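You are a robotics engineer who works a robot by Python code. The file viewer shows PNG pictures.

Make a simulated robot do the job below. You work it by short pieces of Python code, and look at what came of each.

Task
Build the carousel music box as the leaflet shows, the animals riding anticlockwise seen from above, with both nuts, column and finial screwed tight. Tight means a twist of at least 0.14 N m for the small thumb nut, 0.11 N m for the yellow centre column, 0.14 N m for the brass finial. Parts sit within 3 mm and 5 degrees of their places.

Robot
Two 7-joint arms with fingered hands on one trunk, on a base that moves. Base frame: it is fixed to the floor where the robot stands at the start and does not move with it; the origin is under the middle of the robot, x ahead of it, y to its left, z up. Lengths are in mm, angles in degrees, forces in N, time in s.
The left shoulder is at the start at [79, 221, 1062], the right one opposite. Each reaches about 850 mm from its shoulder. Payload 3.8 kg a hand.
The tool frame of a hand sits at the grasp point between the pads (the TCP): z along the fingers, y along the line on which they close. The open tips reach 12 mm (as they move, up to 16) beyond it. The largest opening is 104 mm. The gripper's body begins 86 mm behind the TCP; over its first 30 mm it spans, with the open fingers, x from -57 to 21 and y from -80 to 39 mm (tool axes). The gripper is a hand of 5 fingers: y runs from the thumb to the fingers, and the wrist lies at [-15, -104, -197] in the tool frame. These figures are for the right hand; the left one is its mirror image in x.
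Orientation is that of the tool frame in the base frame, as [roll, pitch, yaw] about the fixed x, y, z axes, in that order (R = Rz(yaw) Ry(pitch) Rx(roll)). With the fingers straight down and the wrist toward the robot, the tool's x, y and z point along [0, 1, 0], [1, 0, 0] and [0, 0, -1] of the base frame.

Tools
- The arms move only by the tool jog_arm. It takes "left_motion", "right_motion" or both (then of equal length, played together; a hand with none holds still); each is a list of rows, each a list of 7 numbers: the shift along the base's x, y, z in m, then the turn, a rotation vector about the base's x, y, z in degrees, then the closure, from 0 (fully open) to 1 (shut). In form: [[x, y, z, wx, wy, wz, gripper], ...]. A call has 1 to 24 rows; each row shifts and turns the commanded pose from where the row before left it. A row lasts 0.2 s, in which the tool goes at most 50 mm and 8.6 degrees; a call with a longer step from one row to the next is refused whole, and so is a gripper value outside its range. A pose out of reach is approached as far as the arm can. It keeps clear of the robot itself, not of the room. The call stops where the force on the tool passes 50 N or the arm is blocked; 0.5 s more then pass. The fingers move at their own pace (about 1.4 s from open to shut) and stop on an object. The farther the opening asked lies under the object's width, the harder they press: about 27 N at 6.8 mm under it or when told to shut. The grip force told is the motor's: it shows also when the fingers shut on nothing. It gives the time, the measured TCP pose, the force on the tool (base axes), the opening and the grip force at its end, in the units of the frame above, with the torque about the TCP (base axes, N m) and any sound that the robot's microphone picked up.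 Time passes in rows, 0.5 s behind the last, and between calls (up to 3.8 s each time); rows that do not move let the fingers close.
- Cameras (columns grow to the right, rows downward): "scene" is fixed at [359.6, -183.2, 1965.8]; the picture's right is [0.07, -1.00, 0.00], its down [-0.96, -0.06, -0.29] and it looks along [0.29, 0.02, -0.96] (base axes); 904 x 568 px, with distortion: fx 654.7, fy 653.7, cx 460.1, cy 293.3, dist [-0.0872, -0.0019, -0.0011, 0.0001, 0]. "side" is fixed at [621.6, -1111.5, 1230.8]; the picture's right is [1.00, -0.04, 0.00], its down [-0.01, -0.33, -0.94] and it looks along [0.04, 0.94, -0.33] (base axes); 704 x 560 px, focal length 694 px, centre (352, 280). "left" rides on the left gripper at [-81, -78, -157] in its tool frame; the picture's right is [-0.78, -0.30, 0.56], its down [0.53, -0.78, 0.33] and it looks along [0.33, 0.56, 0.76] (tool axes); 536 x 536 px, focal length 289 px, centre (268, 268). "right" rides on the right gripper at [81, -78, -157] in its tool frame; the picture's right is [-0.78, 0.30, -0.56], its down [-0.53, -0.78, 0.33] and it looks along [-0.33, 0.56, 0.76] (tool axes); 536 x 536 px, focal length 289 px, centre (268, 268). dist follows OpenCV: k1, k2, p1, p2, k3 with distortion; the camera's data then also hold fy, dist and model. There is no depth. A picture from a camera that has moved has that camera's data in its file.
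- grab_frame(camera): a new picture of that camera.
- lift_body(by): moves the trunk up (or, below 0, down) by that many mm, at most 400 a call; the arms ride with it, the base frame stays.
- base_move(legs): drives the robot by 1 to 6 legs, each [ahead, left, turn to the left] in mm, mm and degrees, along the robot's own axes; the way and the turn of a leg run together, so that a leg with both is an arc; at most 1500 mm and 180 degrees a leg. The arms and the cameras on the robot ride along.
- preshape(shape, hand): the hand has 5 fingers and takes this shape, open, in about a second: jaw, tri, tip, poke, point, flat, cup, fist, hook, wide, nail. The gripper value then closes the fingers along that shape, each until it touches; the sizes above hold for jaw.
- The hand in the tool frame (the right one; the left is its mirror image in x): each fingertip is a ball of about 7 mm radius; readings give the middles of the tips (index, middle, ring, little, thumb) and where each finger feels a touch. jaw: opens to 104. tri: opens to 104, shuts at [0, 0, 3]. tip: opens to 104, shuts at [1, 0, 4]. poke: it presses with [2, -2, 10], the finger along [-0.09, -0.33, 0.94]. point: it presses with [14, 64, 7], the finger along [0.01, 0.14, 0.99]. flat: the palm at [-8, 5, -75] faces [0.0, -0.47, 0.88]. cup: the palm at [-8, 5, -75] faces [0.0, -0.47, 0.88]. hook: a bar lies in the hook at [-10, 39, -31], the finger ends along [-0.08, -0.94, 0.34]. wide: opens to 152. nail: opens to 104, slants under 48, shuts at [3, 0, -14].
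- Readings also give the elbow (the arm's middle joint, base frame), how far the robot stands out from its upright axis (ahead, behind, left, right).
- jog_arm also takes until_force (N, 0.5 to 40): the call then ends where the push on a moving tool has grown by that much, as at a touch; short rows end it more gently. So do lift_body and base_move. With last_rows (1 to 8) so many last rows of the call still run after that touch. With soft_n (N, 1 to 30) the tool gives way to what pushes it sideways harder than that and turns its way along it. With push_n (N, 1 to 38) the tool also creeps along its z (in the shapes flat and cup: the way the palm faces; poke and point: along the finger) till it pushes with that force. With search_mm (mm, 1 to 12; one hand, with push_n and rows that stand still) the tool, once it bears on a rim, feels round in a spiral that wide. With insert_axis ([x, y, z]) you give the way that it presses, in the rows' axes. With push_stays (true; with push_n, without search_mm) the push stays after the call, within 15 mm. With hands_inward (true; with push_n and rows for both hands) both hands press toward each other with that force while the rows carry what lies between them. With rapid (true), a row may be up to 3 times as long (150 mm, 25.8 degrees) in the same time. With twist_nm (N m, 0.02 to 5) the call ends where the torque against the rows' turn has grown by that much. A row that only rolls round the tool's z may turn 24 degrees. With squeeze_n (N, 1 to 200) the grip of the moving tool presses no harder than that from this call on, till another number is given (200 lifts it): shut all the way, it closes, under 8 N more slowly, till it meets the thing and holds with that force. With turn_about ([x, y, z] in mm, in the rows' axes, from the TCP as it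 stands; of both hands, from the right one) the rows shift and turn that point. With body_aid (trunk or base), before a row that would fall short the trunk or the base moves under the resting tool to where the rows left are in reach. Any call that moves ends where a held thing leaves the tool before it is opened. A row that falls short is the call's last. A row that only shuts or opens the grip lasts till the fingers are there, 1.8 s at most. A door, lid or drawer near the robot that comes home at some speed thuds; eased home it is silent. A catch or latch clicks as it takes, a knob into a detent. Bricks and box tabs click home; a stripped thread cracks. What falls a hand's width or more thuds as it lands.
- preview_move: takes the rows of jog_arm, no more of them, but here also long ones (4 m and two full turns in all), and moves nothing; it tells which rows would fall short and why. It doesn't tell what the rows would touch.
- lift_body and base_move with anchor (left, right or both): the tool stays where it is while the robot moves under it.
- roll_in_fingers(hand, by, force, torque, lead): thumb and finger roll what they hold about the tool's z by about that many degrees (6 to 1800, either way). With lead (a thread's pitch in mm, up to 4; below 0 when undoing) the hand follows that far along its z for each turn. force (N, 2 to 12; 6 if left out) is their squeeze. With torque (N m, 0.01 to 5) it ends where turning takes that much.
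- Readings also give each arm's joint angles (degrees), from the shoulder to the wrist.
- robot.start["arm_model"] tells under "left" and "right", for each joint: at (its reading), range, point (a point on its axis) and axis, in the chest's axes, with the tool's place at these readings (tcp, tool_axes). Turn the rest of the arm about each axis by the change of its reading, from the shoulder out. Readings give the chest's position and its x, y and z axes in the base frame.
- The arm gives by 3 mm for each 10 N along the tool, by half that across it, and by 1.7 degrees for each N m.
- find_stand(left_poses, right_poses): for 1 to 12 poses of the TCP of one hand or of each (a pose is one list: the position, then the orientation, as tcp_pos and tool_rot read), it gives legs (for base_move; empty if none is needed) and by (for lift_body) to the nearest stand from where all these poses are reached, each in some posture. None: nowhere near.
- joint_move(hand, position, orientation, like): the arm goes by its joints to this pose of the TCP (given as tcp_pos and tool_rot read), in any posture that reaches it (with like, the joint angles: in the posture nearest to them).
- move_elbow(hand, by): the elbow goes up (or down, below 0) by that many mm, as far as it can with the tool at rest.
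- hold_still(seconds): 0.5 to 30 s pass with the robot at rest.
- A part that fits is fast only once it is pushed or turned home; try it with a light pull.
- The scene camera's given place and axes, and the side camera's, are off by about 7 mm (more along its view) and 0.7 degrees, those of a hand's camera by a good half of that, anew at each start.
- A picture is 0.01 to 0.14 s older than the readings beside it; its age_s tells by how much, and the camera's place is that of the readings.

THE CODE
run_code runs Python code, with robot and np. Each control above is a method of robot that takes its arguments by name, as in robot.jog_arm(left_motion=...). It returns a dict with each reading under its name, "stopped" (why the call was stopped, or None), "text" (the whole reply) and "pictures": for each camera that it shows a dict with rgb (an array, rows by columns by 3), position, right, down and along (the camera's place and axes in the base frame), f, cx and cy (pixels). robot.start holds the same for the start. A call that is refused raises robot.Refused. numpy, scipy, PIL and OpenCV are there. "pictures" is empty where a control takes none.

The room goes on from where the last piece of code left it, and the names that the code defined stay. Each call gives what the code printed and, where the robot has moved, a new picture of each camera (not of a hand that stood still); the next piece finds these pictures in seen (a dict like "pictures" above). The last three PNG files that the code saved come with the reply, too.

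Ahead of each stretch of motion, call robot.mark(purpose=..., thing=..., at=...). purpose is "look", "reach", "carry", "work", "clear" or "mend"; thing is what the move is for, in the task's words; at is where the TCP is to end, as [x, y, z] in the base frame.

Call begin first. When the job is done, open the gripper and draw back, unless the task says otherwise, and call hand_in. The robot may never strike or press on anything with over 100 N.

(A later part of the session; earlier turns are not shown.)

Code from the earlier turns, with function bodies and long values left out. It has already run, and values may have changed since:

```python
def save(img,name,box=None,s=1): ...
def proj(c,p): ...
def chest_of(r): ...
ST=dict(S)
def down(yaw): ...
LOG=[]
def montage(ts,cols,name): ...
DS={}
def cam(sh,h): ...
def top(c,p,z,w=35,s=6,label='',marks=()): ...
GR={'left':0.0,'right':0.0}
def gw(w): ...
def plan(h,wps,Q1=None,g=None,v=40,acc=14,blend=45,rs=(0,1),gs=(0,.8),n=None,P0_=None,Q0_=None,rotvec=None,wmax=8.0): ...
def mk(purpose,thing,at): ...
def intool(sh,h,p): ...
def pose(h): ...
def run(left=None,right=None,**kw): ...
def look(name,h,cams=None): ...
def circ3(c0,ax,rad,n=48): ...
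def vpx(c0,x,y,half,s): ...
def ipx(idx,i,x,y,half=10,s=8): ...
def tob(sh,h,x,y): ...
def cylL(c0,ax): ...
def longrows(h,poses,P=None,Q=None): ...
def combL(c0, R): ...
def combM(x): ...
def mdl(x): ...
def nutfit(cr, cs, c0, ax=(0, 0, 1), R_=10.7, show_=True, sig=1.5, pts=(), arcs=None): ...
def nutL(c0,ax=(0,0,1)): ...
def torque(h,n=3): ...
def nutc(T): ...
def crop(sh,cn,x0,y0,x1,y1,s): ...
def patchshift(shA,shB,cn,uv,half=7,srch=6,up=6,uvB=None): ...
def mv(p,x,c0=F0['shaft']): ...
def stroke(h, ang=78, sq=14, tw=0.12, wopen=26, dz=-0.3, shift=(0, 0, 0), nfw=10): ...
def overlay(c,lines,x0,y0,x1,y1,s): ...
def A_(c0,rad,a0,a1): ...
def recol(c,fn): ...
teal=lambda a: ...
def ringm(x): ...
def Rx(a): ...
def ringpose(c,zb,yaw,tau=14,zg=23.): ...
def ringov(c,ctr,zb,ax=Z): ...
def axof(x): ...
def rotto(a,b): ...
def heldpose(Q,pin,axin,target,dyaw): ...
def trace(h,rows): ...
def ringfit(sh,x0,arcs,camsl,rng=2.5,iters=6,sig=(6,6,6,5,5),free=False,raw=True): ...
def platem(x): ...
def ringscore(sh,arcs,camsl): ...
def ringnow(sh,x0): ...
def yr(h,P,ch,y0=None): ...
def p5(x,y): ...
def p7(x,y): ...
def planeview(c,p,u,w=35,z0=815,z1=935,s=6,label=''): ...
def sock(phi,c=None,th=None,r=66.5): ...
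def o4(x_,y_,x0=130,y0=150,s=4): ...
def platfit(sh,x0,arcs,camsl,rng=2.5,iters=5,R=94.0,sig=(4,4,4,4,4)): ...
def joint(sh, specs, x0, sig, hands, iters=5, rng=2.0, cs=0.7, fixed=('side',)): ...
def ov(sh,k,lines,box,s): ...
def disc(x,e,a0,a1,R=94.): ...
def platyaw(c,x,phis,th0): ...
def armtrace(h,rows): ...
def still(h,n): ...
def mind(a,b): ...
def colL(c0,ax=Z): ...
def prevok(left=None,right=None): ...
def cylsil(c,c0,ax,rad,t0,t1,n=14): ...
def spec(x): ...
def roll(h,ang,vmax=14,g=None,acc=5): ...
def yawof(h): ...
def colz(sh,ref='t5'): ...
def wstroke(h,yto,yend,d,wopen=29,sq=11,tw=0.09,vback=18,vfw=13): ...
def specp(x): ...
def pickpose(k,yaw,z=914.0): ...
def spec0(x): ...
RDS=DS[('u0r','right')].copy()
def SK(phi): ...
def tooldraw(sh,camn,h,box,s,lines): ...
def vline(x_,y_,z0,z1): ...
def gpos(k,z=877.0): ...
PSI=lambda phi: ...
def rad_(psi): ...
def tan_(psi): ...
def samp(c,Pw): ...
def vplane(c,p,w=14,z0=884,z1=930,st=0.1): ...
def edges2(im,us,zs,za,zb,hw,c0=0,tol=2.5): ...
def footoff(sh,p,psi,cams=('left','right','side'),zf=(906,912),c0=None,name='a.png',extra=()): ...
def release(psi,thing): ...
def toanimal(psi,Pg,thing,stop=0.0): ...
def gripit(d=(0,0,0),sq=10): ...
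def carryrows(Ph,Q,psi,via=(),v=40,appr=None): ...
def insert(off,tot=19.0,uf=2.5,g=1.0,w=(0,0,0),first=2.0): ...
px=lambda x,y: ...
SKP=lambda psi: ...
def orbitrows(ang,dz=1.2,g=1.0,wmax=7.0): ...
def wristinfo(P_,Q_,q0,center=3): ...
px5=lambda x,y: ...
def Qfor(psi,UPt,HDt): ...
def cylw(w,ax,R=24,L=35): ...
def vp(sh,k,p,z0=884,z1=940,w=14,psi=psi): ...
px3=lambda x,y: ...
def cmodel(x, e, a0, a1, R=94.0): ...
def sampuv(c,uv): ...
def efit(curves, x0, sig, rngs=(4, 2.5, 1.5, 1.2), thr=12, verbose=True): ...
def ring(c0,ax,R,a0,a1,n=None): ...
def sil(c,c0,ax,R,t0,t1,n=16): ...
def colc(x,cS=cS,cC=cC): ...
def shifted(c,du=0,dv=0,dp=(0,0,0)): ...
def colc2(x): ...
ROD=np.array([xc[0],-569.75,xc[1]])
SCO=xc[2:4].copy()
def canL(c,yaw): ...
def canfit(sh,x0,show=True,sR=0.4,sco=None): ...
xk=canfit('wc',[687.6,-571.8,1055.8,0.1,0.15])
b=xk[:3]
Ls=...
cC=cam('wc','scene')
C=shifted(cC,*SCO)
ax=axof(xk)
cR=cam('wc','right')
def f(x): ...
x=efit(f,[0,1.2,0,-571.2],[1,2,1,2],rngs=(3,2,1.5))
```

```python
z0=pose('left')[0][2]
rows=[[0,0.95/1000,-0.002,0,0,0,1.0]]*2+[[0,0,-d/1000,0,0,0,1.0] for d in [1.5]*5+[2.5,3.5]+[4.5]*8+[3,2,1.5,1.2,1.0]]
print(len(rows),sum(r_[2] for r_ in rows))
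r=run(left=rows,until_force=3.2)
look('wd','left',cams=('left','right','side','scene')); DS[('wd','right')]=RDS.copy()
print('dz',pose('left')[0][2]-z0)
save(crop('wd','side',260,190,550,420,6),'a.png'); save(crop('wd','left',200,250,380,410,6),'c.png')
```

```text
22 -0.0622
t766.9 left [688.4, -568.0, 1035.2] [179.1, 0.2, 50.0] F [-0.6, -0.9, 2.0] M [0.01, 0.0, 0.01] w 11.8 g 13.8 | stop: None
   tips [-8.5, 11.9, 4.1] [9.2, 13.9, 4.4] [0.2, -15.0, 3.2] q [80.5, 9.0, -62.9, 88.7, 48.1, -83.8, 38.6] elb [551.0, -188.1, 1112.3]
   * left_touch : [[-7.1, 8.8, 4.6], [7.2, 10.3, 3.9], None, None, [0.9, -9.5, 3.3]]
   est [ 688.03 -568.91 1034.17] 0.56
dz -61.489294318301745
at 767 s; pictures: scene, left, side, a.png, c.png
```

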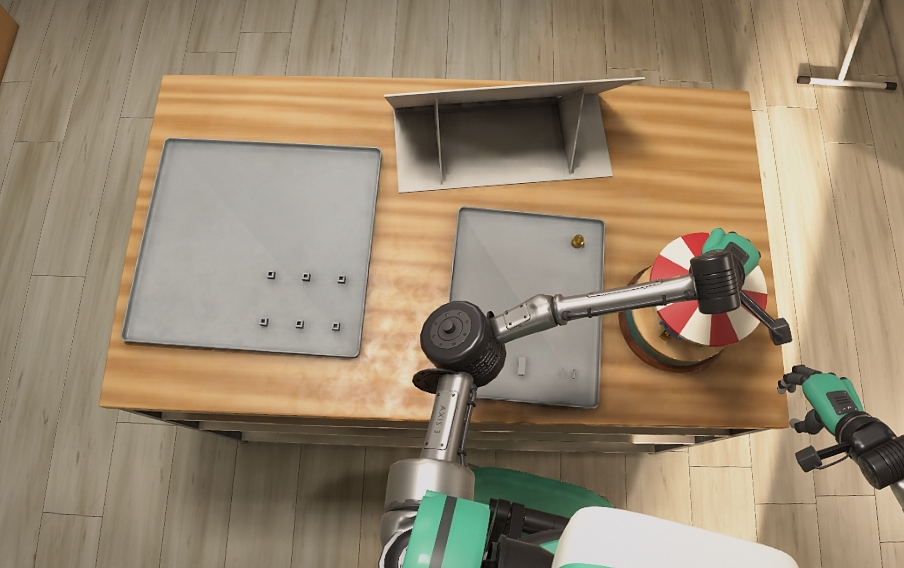

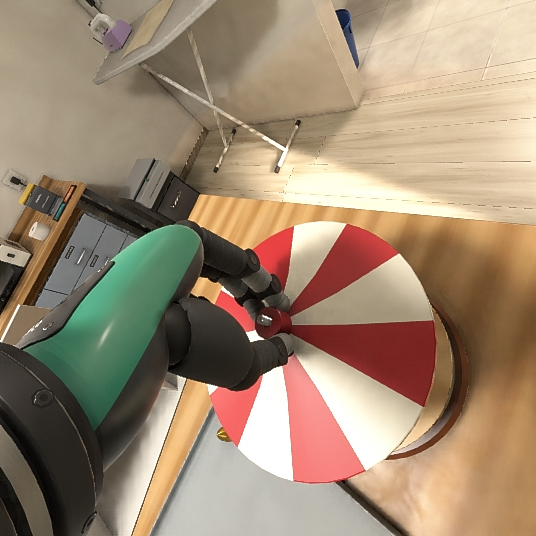

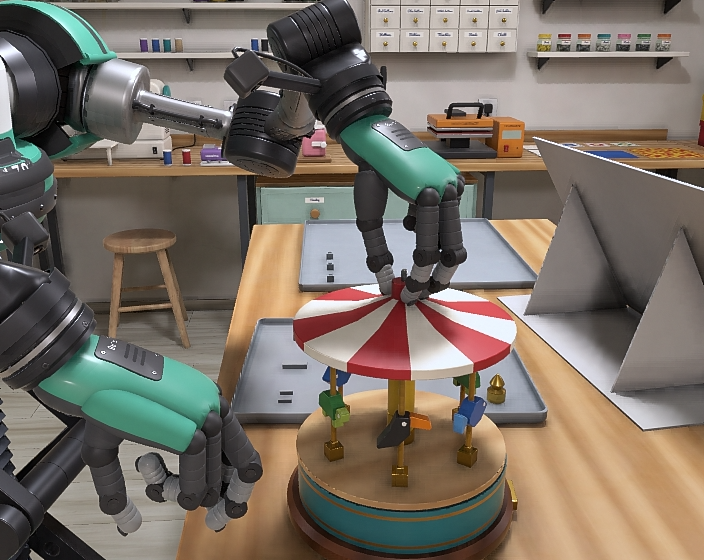

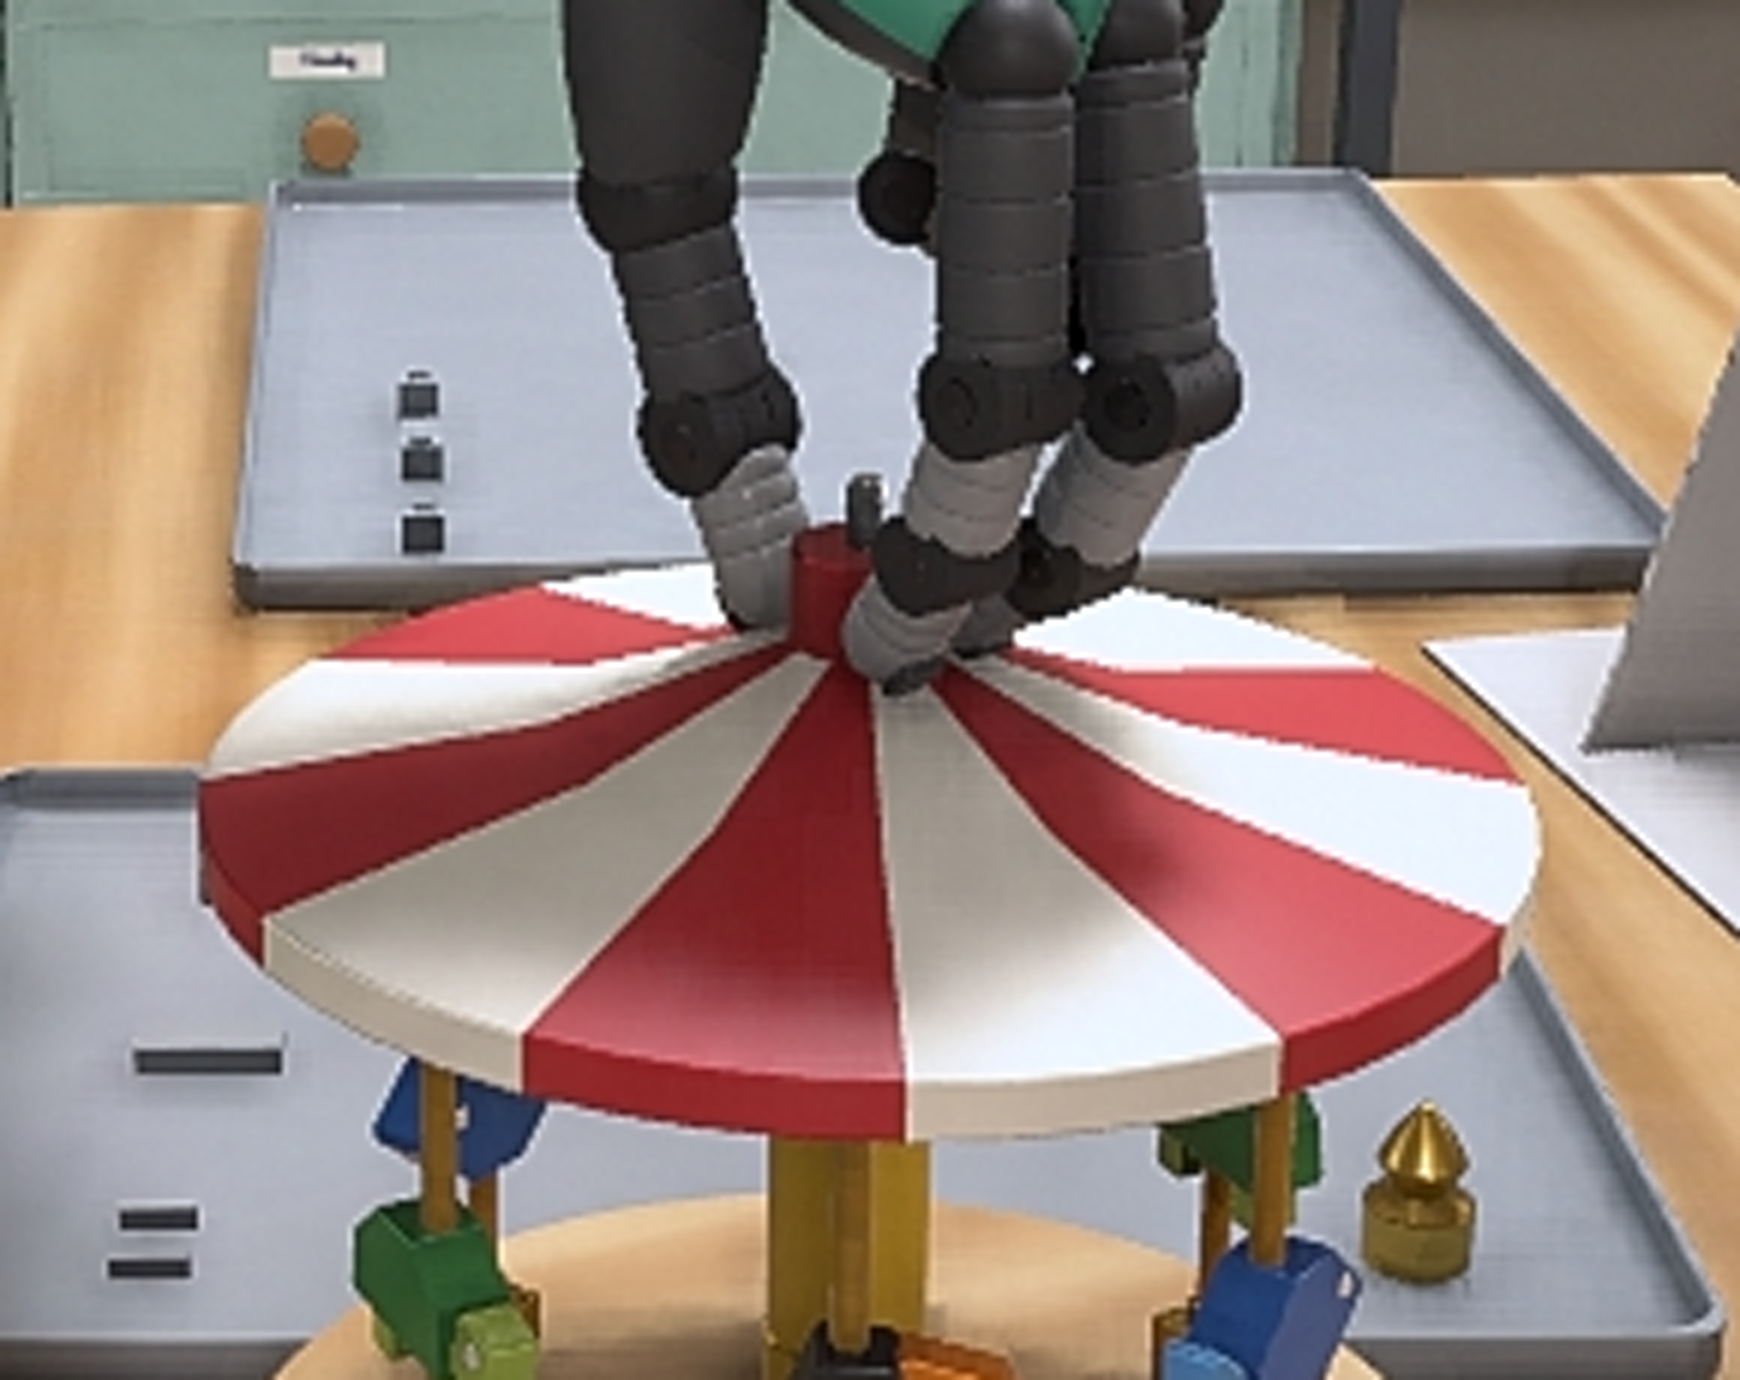

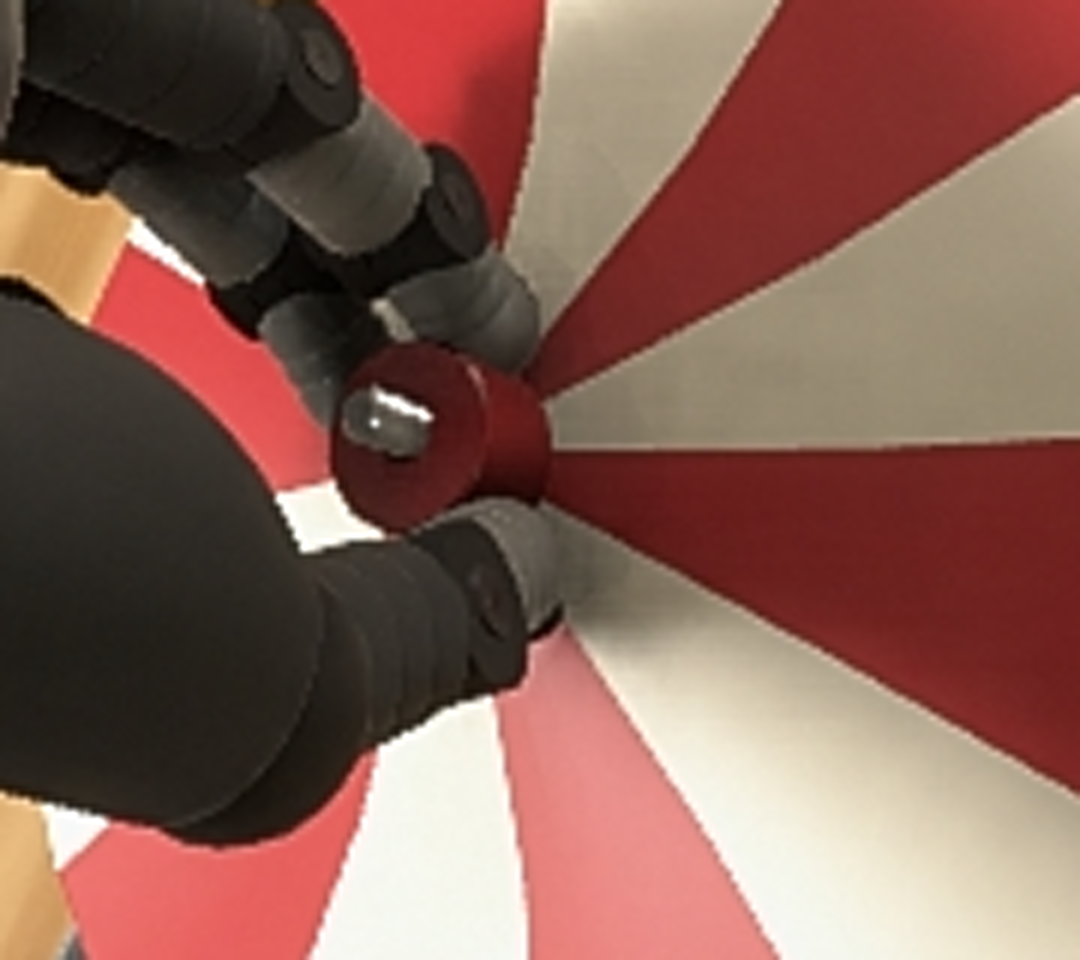

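```python
ch=chest_of(ST)
for h in ('left','right'):
    for nm,p in (('top',[688.2,-569.6,1051]),('fin',[822.6,-388,836])):
        try: print(h,nm,yr(h,np.array(p,float),ch))
        except Exception as e: print(h,nm,'ERR',e)
print(ST["left joints allow a turn about the tool's z of"])
import dis
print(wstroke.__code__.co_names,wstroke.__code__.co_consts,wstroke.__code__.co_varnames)
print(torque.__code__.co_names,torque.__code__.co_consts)
n=0
idx=[i for i,l in enumerate(LOG) if l[0]=='jog_arm' and l[1].get('twist_nm')]
print(idx)
for i in range(idx[-1]-16,idx[-1]+8):
    fn,kw,rr=LOG[i]; h='right' if kw.get('right_motion') is not None else 'left'; m=np.array(kw.get(h+'_motion',[[0]*7]))
    print(i,fn,h,len(m),np.round(m[:,:3].sum(0)*1000,1),'wz %.0f'%m[:,5].sum(),'g %.2f'%m[-1,6],{k:v for k,v in kw.items() if 'motion' not in k},'t',rr.get('time'),rr.get(h+'_tcp_pos'),rr.get(h+'_tool_rot'),'F',rr.get(h+'_mean force') or rr.get(h+'_ft_force'),'M',rr.get(h+'_moment'),(rr.get('stopped') or '')[:40])
```

```text
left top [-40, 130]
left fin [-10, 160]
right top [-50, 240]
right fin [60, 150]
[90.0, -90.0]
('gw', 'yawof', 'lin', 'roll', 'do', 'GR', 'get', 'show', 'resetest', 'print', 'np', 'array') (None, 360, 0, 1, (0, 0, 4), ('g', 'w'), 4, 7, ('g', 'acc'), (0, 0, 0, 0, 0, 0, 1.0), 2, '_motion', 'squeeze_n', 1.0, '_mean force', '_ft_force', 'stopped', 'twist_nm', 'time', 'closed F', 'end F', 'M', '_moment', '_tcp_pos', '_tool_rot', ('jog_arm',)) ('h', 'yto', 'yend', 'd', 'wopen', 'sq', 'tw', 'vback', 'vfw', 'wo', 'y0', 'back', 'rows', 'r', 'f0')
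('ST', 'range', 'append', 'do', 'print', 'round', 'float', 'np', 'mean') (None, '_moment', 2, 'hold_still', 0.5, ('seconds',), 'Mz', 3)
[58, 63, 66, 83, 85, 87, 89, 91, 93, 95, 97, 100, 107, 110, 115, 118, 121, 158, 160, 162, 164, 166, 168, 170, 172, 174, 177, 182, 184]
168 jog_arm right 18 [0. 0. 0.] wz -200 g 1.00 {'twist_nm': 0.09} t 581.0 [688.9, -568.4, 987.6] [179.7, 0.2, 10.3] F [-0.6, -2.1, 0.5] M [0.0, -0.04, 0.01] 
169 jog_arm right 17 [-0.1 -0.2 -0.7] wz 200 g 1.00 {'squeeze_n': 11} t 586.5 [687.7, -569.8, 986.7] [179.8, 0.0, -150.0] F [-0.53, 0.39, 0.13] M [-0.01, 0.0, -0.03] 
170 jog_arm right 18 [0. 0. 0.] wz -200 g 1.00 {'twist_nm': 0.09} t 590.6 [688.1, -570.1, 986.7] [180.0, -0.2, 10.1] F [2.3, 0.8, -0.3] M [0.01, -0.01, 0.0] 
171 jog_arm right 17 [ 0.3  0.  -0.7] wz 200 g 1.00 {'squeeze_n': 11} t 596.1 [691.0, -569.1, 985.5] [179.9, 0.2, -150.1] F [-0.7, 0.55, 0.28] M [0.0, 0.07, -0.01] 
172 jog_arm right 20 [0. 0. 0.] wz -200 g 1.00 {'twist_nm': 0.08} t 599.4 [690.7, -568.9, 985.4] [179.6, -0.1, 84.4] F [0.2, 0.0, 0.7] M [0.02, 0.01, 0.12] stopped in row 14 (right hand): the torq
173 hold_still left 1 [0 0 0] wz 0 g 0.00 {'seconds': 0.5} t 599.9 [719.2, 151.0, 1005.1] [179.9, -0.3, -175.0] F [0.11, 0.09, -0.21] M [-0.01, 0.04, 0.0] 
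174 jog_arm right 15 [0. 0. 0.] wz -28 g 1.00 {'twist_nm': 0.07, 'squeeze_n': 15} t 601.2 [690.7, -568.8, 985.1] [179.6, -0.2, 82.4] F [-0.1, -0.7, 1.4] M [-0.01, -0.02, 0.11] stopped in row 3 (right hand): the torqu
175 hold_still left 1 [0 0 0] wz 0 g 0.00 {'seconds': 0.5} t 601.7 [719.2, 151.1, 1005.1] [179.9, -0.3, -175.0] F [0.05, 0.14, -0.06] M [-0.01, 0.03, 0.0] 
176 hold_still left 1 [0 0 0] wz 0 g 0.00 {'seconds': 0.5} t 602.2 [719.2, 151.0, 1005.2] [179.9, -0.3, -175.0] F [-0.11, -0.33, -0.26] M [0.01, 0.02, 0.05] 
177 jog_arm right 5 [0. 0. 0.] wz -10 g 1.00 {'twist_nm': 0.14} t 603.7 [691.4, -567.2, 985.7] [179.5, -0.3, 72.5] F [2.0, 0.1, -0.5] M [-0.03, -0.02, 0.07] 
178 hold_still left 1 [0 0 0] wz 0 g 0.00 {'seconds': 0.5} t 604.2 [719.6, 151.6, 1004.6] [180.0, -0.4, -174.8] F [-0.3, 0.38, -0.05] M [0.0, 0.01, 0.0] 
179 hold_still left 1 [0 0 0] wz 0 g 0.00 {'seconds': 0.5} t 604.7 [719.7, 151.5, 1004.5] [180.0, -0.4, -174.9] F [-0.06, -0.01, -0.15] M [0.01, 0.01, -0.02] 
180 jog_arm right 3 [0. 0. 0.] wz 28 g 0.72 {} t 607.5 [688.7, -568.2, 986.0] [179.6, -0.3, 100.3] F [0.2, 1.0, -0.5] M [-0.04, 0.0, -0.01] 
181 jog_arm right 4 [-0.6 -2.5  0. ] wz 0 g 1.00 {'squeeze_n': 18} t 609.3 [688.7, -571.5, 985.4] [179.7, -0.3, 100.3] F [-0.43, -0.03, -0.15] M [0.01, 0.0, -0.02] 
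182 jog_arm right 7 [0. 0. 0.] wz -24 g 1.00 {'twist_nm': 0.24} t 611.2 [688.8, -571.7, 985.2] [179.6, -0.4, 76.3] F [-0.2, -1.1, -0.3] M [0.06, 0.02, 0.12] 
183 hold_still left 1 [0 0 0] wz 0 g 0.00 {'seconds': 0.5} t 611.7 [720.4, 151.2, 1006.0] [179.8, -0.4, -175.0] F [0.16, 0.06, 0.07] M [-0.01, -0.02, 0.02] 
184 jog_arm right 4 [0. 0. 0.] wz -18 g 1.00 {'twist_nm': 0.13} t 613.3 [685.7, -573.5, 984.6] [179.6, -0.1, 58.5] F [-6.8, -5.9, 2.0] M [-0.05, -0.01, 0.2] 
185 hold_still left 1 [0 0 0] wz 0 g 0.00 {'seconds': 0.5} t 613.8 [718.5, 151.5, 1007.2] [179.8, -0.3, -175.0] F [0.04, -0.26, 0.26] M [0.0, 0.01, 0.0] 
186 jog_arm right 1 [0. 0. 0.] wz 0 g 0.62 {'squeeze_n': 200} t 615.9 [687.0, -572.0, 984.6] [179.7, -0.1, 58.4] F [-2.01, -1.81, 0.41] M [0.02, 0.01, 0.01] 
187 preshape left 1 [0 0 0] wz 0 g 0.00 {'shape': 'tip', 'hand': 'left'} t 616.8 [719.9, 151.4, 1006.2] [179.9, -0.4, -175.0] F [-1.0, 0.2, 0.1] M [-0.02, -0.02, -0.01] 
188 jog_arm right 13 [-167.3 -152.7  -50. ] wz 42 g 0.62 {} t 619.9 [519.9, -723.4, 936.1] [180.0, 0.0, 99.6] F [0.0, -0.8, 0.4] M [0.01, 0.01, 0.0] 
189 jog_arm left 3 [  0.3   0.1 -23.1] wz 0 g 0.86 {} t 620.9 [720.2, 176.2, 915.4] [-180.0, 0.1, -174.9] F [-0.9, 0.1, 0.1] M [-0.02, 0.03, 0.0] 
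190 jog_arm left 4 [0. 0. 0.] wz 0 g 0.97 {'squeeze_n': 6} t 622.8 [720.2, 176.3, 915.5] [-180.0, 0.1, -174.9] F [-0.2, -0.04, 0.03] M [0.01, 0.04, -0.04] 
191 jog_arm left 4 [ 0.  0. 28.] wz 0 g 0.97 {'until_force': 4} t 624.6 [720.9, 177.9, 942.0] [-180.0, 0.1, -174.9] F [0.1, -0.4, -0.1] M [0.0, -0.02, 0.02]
at 767 s; pictures: none, as the robot has not moved
```

```python
P=pose('left')[0]
mk('clear','canopy',P+[0,0,35])
r=run(left=[[0,0,0,0,0,0,gw(32)]]); GR['left']=gw(32)
Pf=np.array([822.3,-387.6,836.3]); Qf=down(50)
wps=[P+[0,0,36],P+[40,54,42],Pf+[-12,-16,190],Pf+[0,0,100],Pf+[0,0,26]]
rows=plan('left',wps,Qf,g=gw(34),v=38,acc=8)
print(len(rows)); 
for p_,q_ in trace('left',rows): print(np.round(p_),'r %.0f'%np.hypot(*(p_[:2]-ROD[:2])),'cam r %.0f'%np.hypot(*((p_+q_@np.array([-81,-78,-157.]))[:2]-ROD[:2])),'z %.0f'%(p_[2]+157))
assert prevok(left=rows)
```

```text
t768.4 left [688.4, -568.3, 1033.2] [179.3, 0.4, 50.0] F [0.2, -0.8, 0.1] M [0.0, 0.01, 0.03] w 30.5 g 0.0 | stop: None
   tips [-9.2, 23.5, 4.7] [8.0, 23.0, 3.7] [-0.1, -24.5, 3.9] q [80.4, 9.0, -63.0, 88.6, 48.1, -83.7, 38.6] elb [551.0, -188.1, 1112.3]
   * left_mean force : [-0.16, -0.09, 0.29]
   est [ 688.06 -569.19 1034.23] 0.47
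15
[ 688. -569. 1042.] r 1 cam r 113 z 1199
[ 689. -568. 1057.] r 2 cam r 112 z 1214
[ 699. -555. 1070.] r 19 cam r 102 z 1227
[ 717. -531. 1074.] r 48 cam r 89 z 1231
[ 737. -502. 1069.] r 84 cam r 85 z 1226
[ 758. -475. 1058.] r 118 cam r 94 z 1215
[ 777. -448. 1046.] r 151 cam r 113 z 1203
[ 797. -422. 1032.] r 183 cam r 137 z 1189
[ 811. -403. 1006.] r 207 cam r 156 z 1163
[ 817. -394.  972.] r 218 cam r 165 z 1129
[ 821. -390.  937.] r 224 cam r 170 z 1094
[ 822. -388.  907.] r 226 cam r 172 z 1064
[ 822. -388.  885.] r 226 cam r 172 z 1042
[ 822. -388.  870.] r 226 cam r 172 z 1027
[ 822. -388.  862.] r 226 cam r 172 z 1019
at 768 s; pictures: scene, left, side
```

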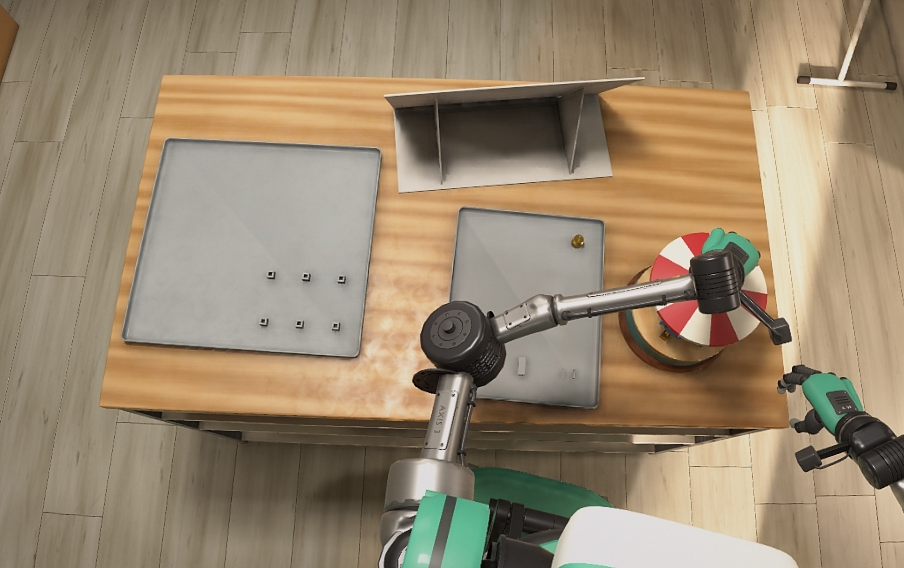

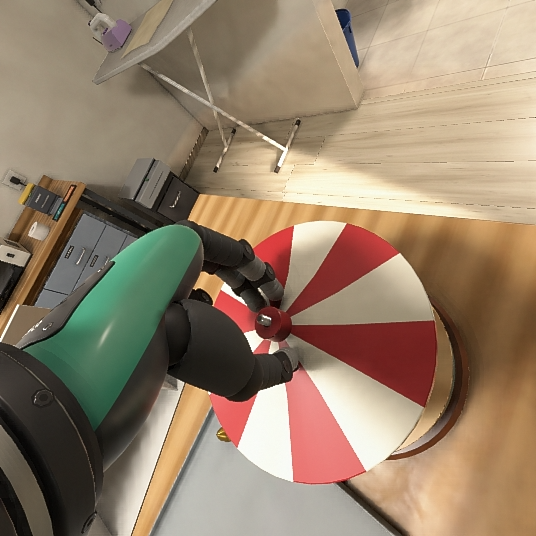

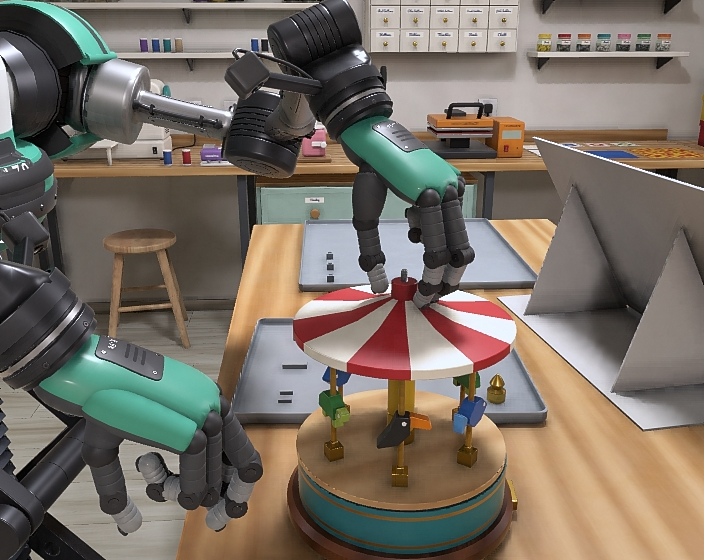

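```python
mk('reach','finial',Pf)
r=run(left=rows)
look('x0','left',cams=('left','right','side','scene')); DS[('x0','right')]=RDS.copy()
def finc(c,x,Rb=11.0,Hb=14.0):
    ax=axof(x) if len(x)>=5 else np.array([0,0,1.]); b=np.array(x[:3])
    return [circ3(b,ax,Rb),circ3(b+ax*Hb,ax,Rb),circ3(b+ax*21,ax,9),circ3(b+ax*34,ax,0.3,n=4)]
x=[822.6,-388.0,823]
ts=[]
for k in ('left','side'):
    c=cam('x0',k); uv=proj(c,np.array([822.6,-388,838])); hw=40 if k=='left' else 25
    ts.append(overlay(c,finc(c,x),int(uv[0])-hw,int(uv[1])-hw,int(uv[0])+hw,int(uv[1])+hw,400//hw))
montage(ts,2,'a.png')
save(crop('x0','side',280,240,540,540,4),'b.png')
```

```text
t771.8 left [824.1, -384.1, 862.2] [179.6, 0.0, 49.9] F [-0.5, -0.1, 0.0] M [0.03, -0.01, 0.0] w 30.6 g 0.0 | stop: None
   tips [-9.2, 23.5, 4.7] [8.0, 23.8, 4.0] [-0.1, -24.5, 3.9] q [63.0, 29.2, -58.2, 76.6, 53.5, -58.4, 8.9] elb [511.9, -80.0, 1044.2]
   est [ 823.4  -385.47  862.24] 0.7
at 772 s; pictures: scene, left, side, a.png, b.png
```

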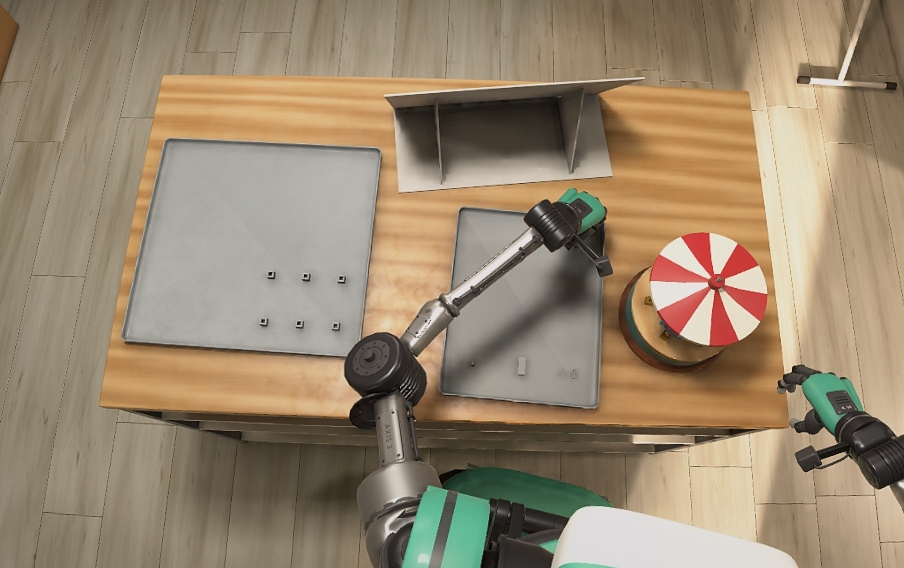

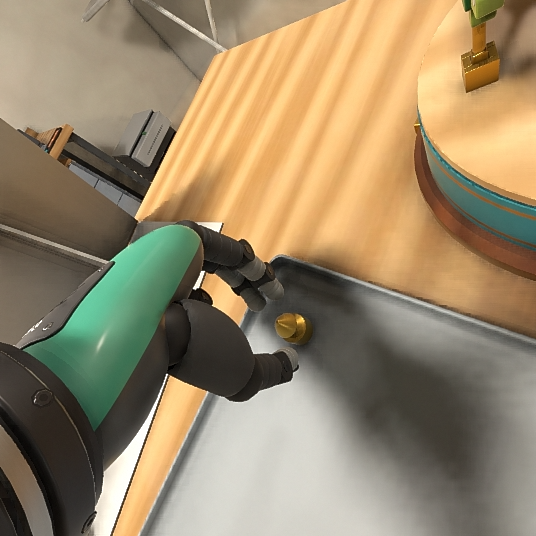

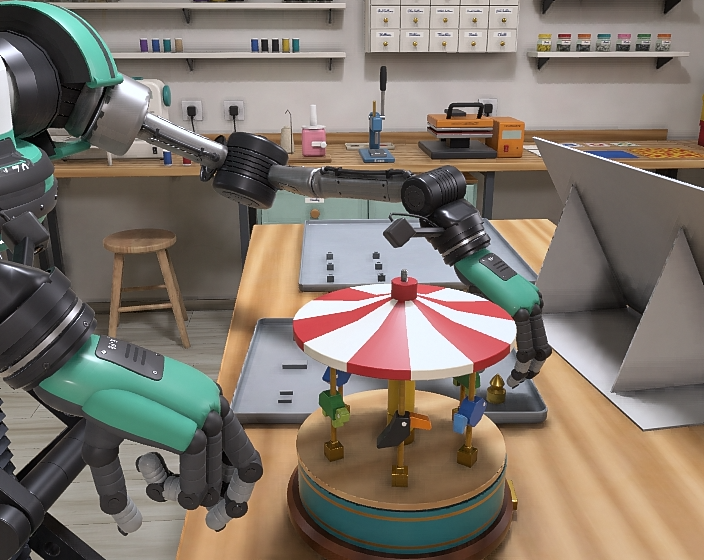

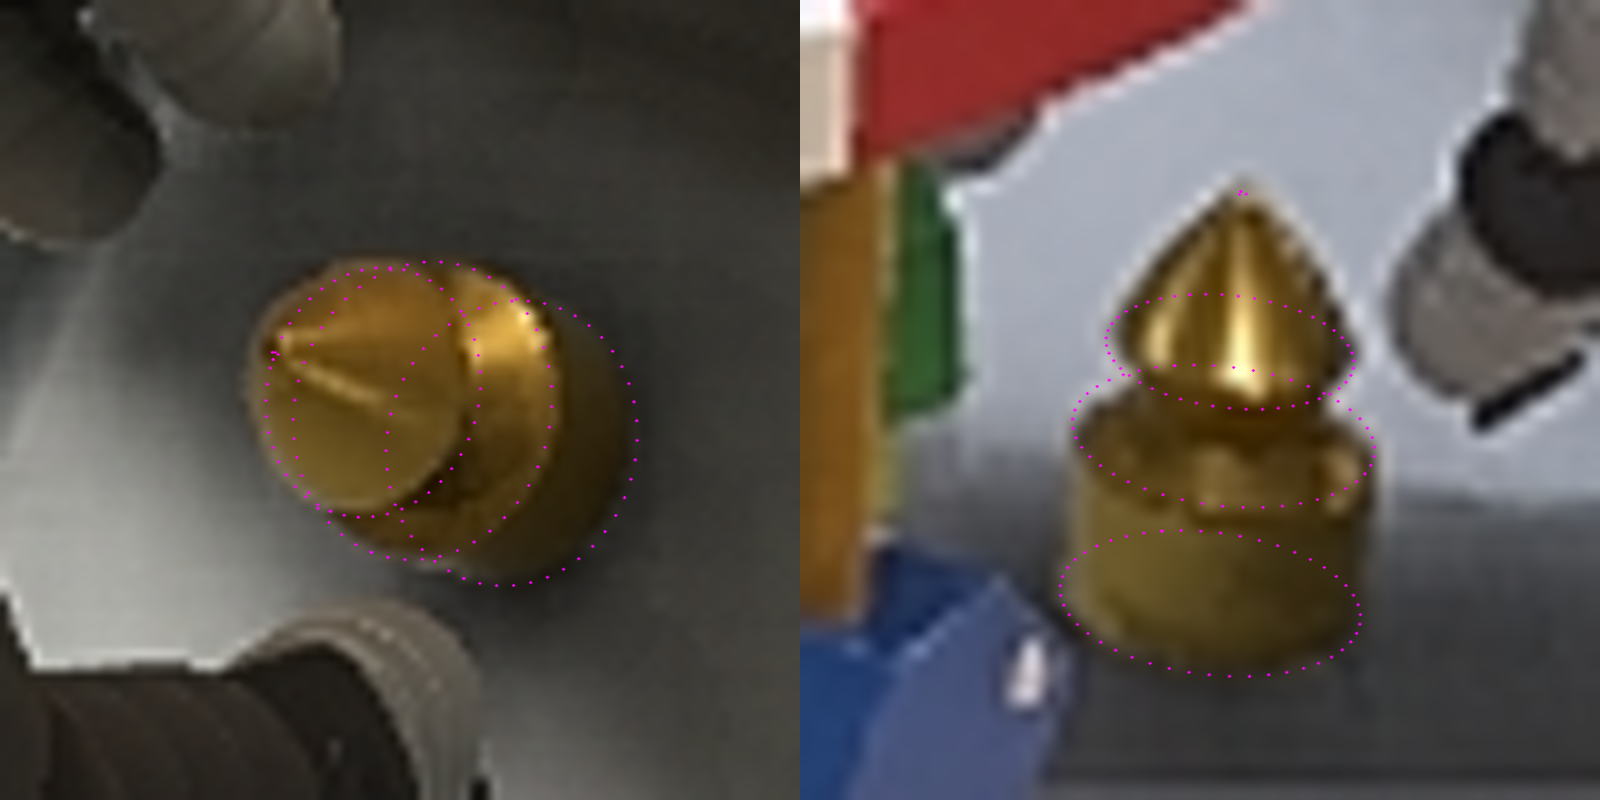

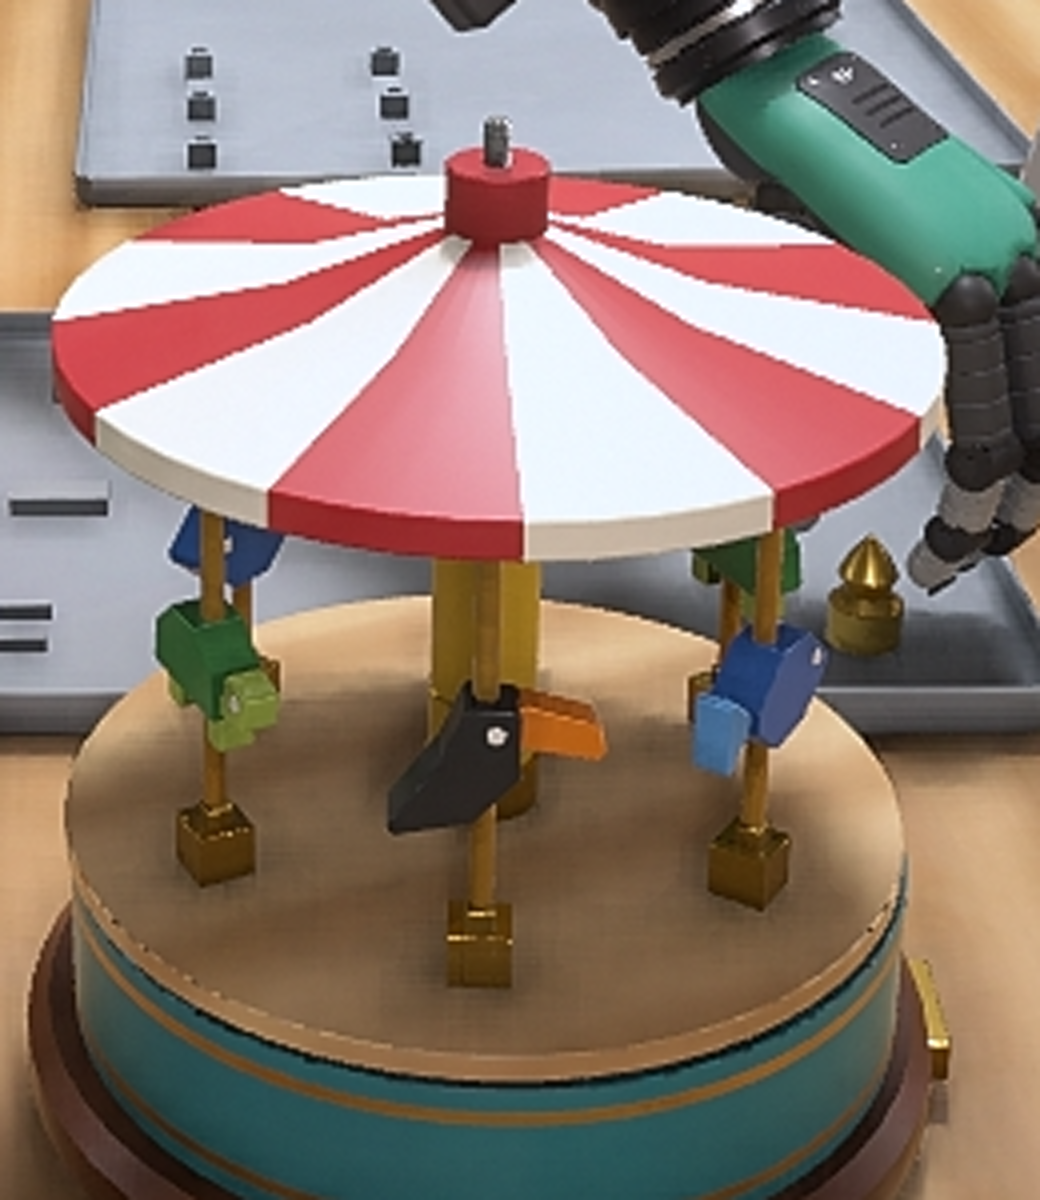

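```python
Pf=np.array([822.5,-387.6,836.2])
rows=plan('left',[Pf],down(50),g=gw(32),v=8,acc=4)
r=run(left=rows,until_force=3); GR['left']=gw(32)
look('x1','left',cams=('left','side'))
c=cam('x1','left'); uv=proj(c,np.array([822.6,-388,838]))
save(overlay(c,finc(c,[822.7,-387.8,823.3],Hb=12.5),int(uv[0])-60,int(uv[1])-60,int(uv[0])+60,int(uv[1])+60,8),'a.png')
save(crop('x1','side',465,350,535,420,12),'b.png')
print(np.round(intool('x1','left',np.array([822.7,-387.8,823.3])),1))
```

```text
t773.4 left [821.6, -388.1, 835.8] [-179.7, 0.0, 49.9] F [0.7, 0.8, 2.2] M [-0.01, -0.03, -0.03] w 30.3 g 0.1 | stop: None
   tips [-9.2, 23.5, 4.7] [7.5, 22.7, 3.8] [-0.1, -24.5, 3.9] q [61.3, 28.0, -59.0, 74.5, 52.3, -56.4, 8.5] elb [512.0, -85.0, 1036.8]
   * left_touch : [[-12.4, 24.2, 11.5], None, None, None, [-3.9, -27.9, 12.9]]
   est [ 822.22 -387.75  836.08] 0.5
[ 0.5  0.8 12.8]
at 773 s; pictures: scene, left, side, a.png, b.png
```

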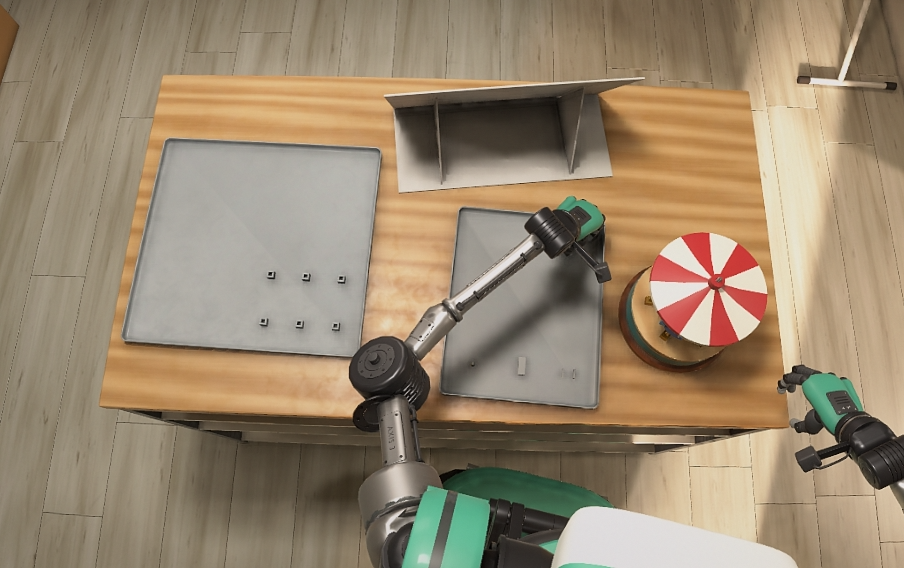

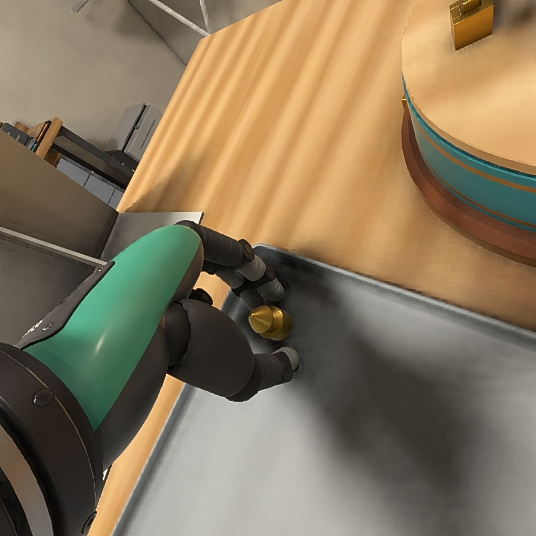

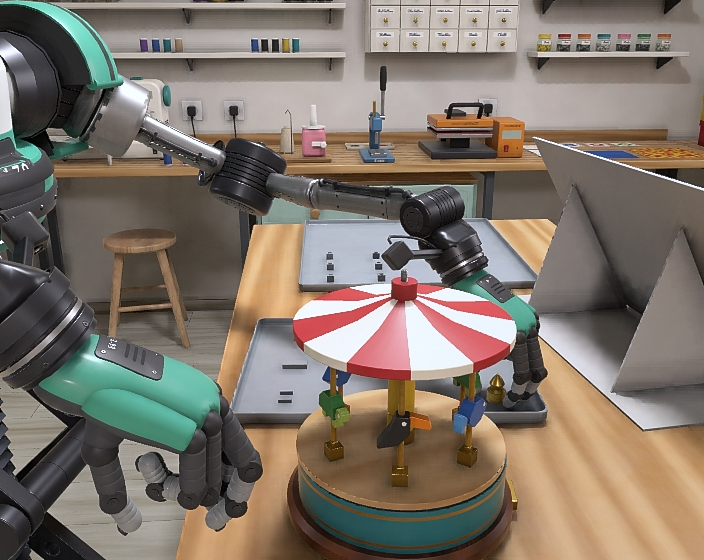

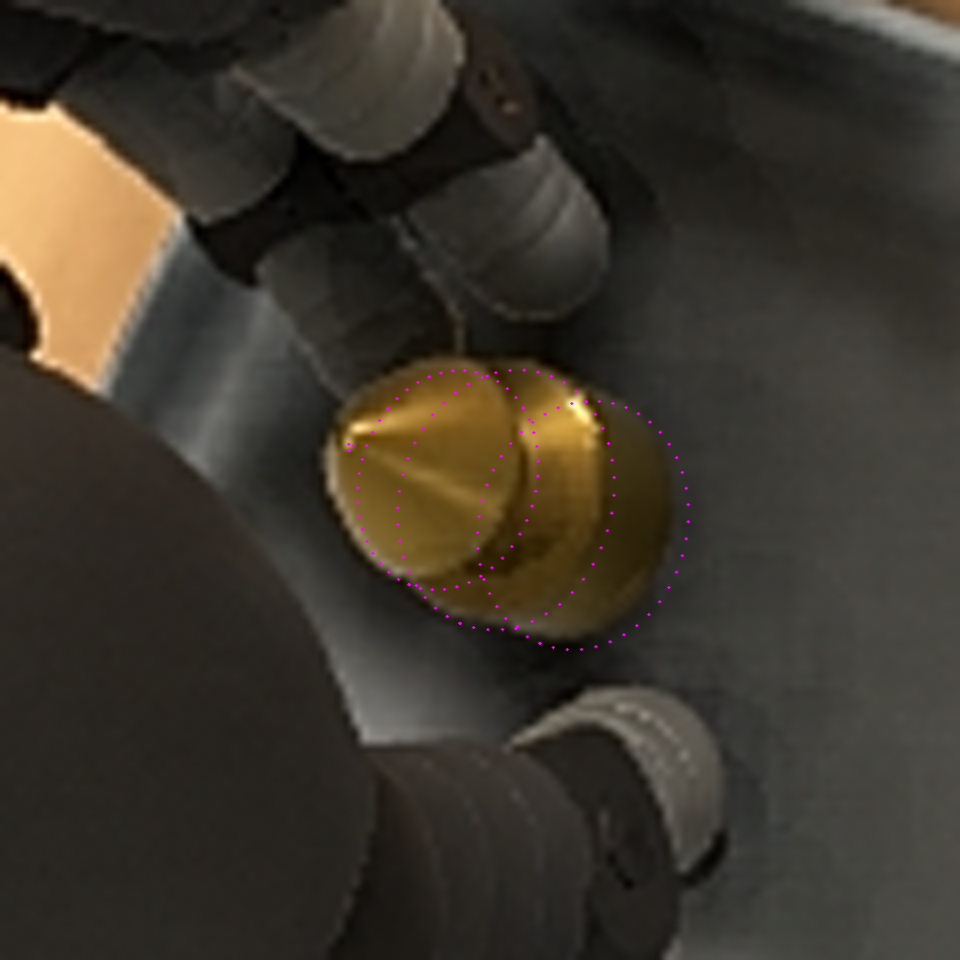

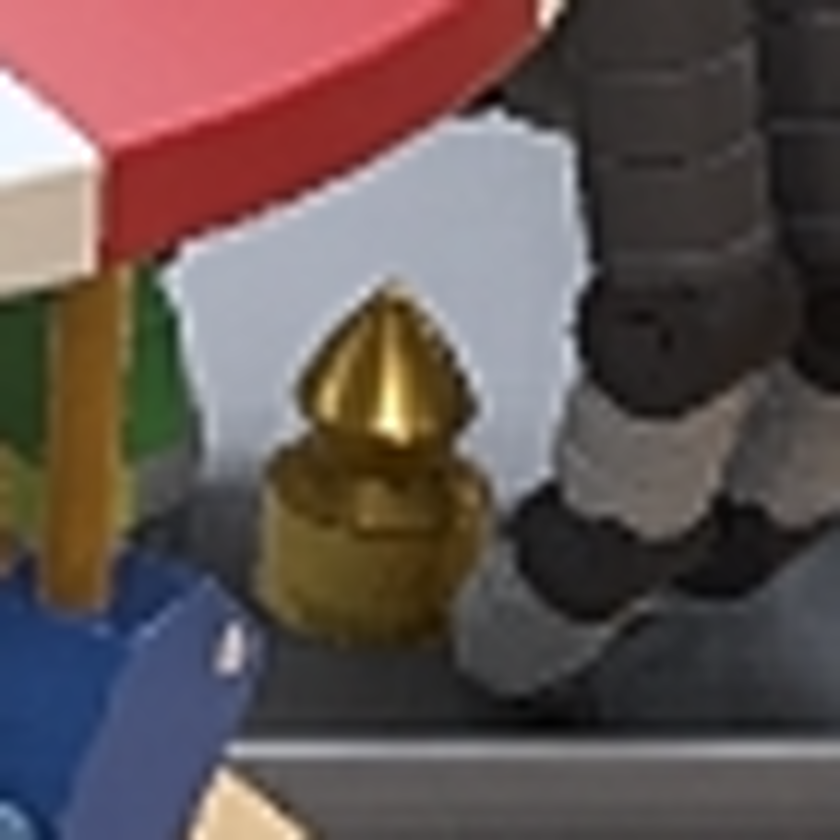

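```python
r=run(left=[[0.0007,0,0.0009,0,0,0,gw(28)],[0,0,0,0,0,0,1.0]],squeeze_n=12); GR['left']=1.0
look('x2','left',cams=('left','side'))
tc=ST['left_touch']; ok=all(tc[i] is not None for i in (0,1,4)); print(ok)
if ok:
    mk('carry','finial',[688.2,-569.7,1056])
    r=run(left=[[0,0,d/1000,0,0,0,1.0] for d in (1.5,3,6,9,8,4)])
    look('x3','left',cams=('left','side'))
    montage([crop(s_,'left',220,270,330,380,8) for s_ in ('x2','x3')],2,'a.png')
    save(crop('x3','side',465,320,535,420,10),'b.png')
```

```text
t774.3 left [822.3, -386.4, 836.0] [-179.5, -0.1, 49.9] F [0.7, -0.3, 1.5] M [0.02, 0.01, 0.0] w 23.6 g 11.6 | stop: None
   tips [-7.5, 17.1, 2.4] [8.2, 16.5, 3.0] [-1.5, -13.3, 1.1] q [61.4, 27.9, -58.9, 74.2, 52.4, -56.5, 8.3] elb [509.9, -84.3, 1034.4]
   * left_touch : [[-5.1, 12.6, 2.9], [5.7, 11.9, 2.2], None, None, [0.2, -7.8, 0.5]]
   est [ 822.48 -387.43  836.82] 0.41
True
t776.0 left [822.0, -387.1, 868.6] [-179.8, 0.0, 49.9] F [-0.3, -0.7, -0.4] M [0.0, 0.0, -0.03] w 19.2 g 12.1 | stop: None
   tips [-9.1, 15.7, 3.7] [9.1, 15.5, 4.3] [-1.1, -13.7, 2.0] q [63.5, 28.7, -57.6, 76.7, 53.4, -60.3, 9.0] elb [512.1, -81.8, 1046.4]
   * left_touch : [[-5.7, 11.7, 3.0], [6.3, 12.1, 2.4], None, None, [0.3, -7.8, 2.4]]
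   est [ 822.21 -387.44  868.44] 0.4
at 776 s; pictures: scene, left, side, a.png, b.png
```

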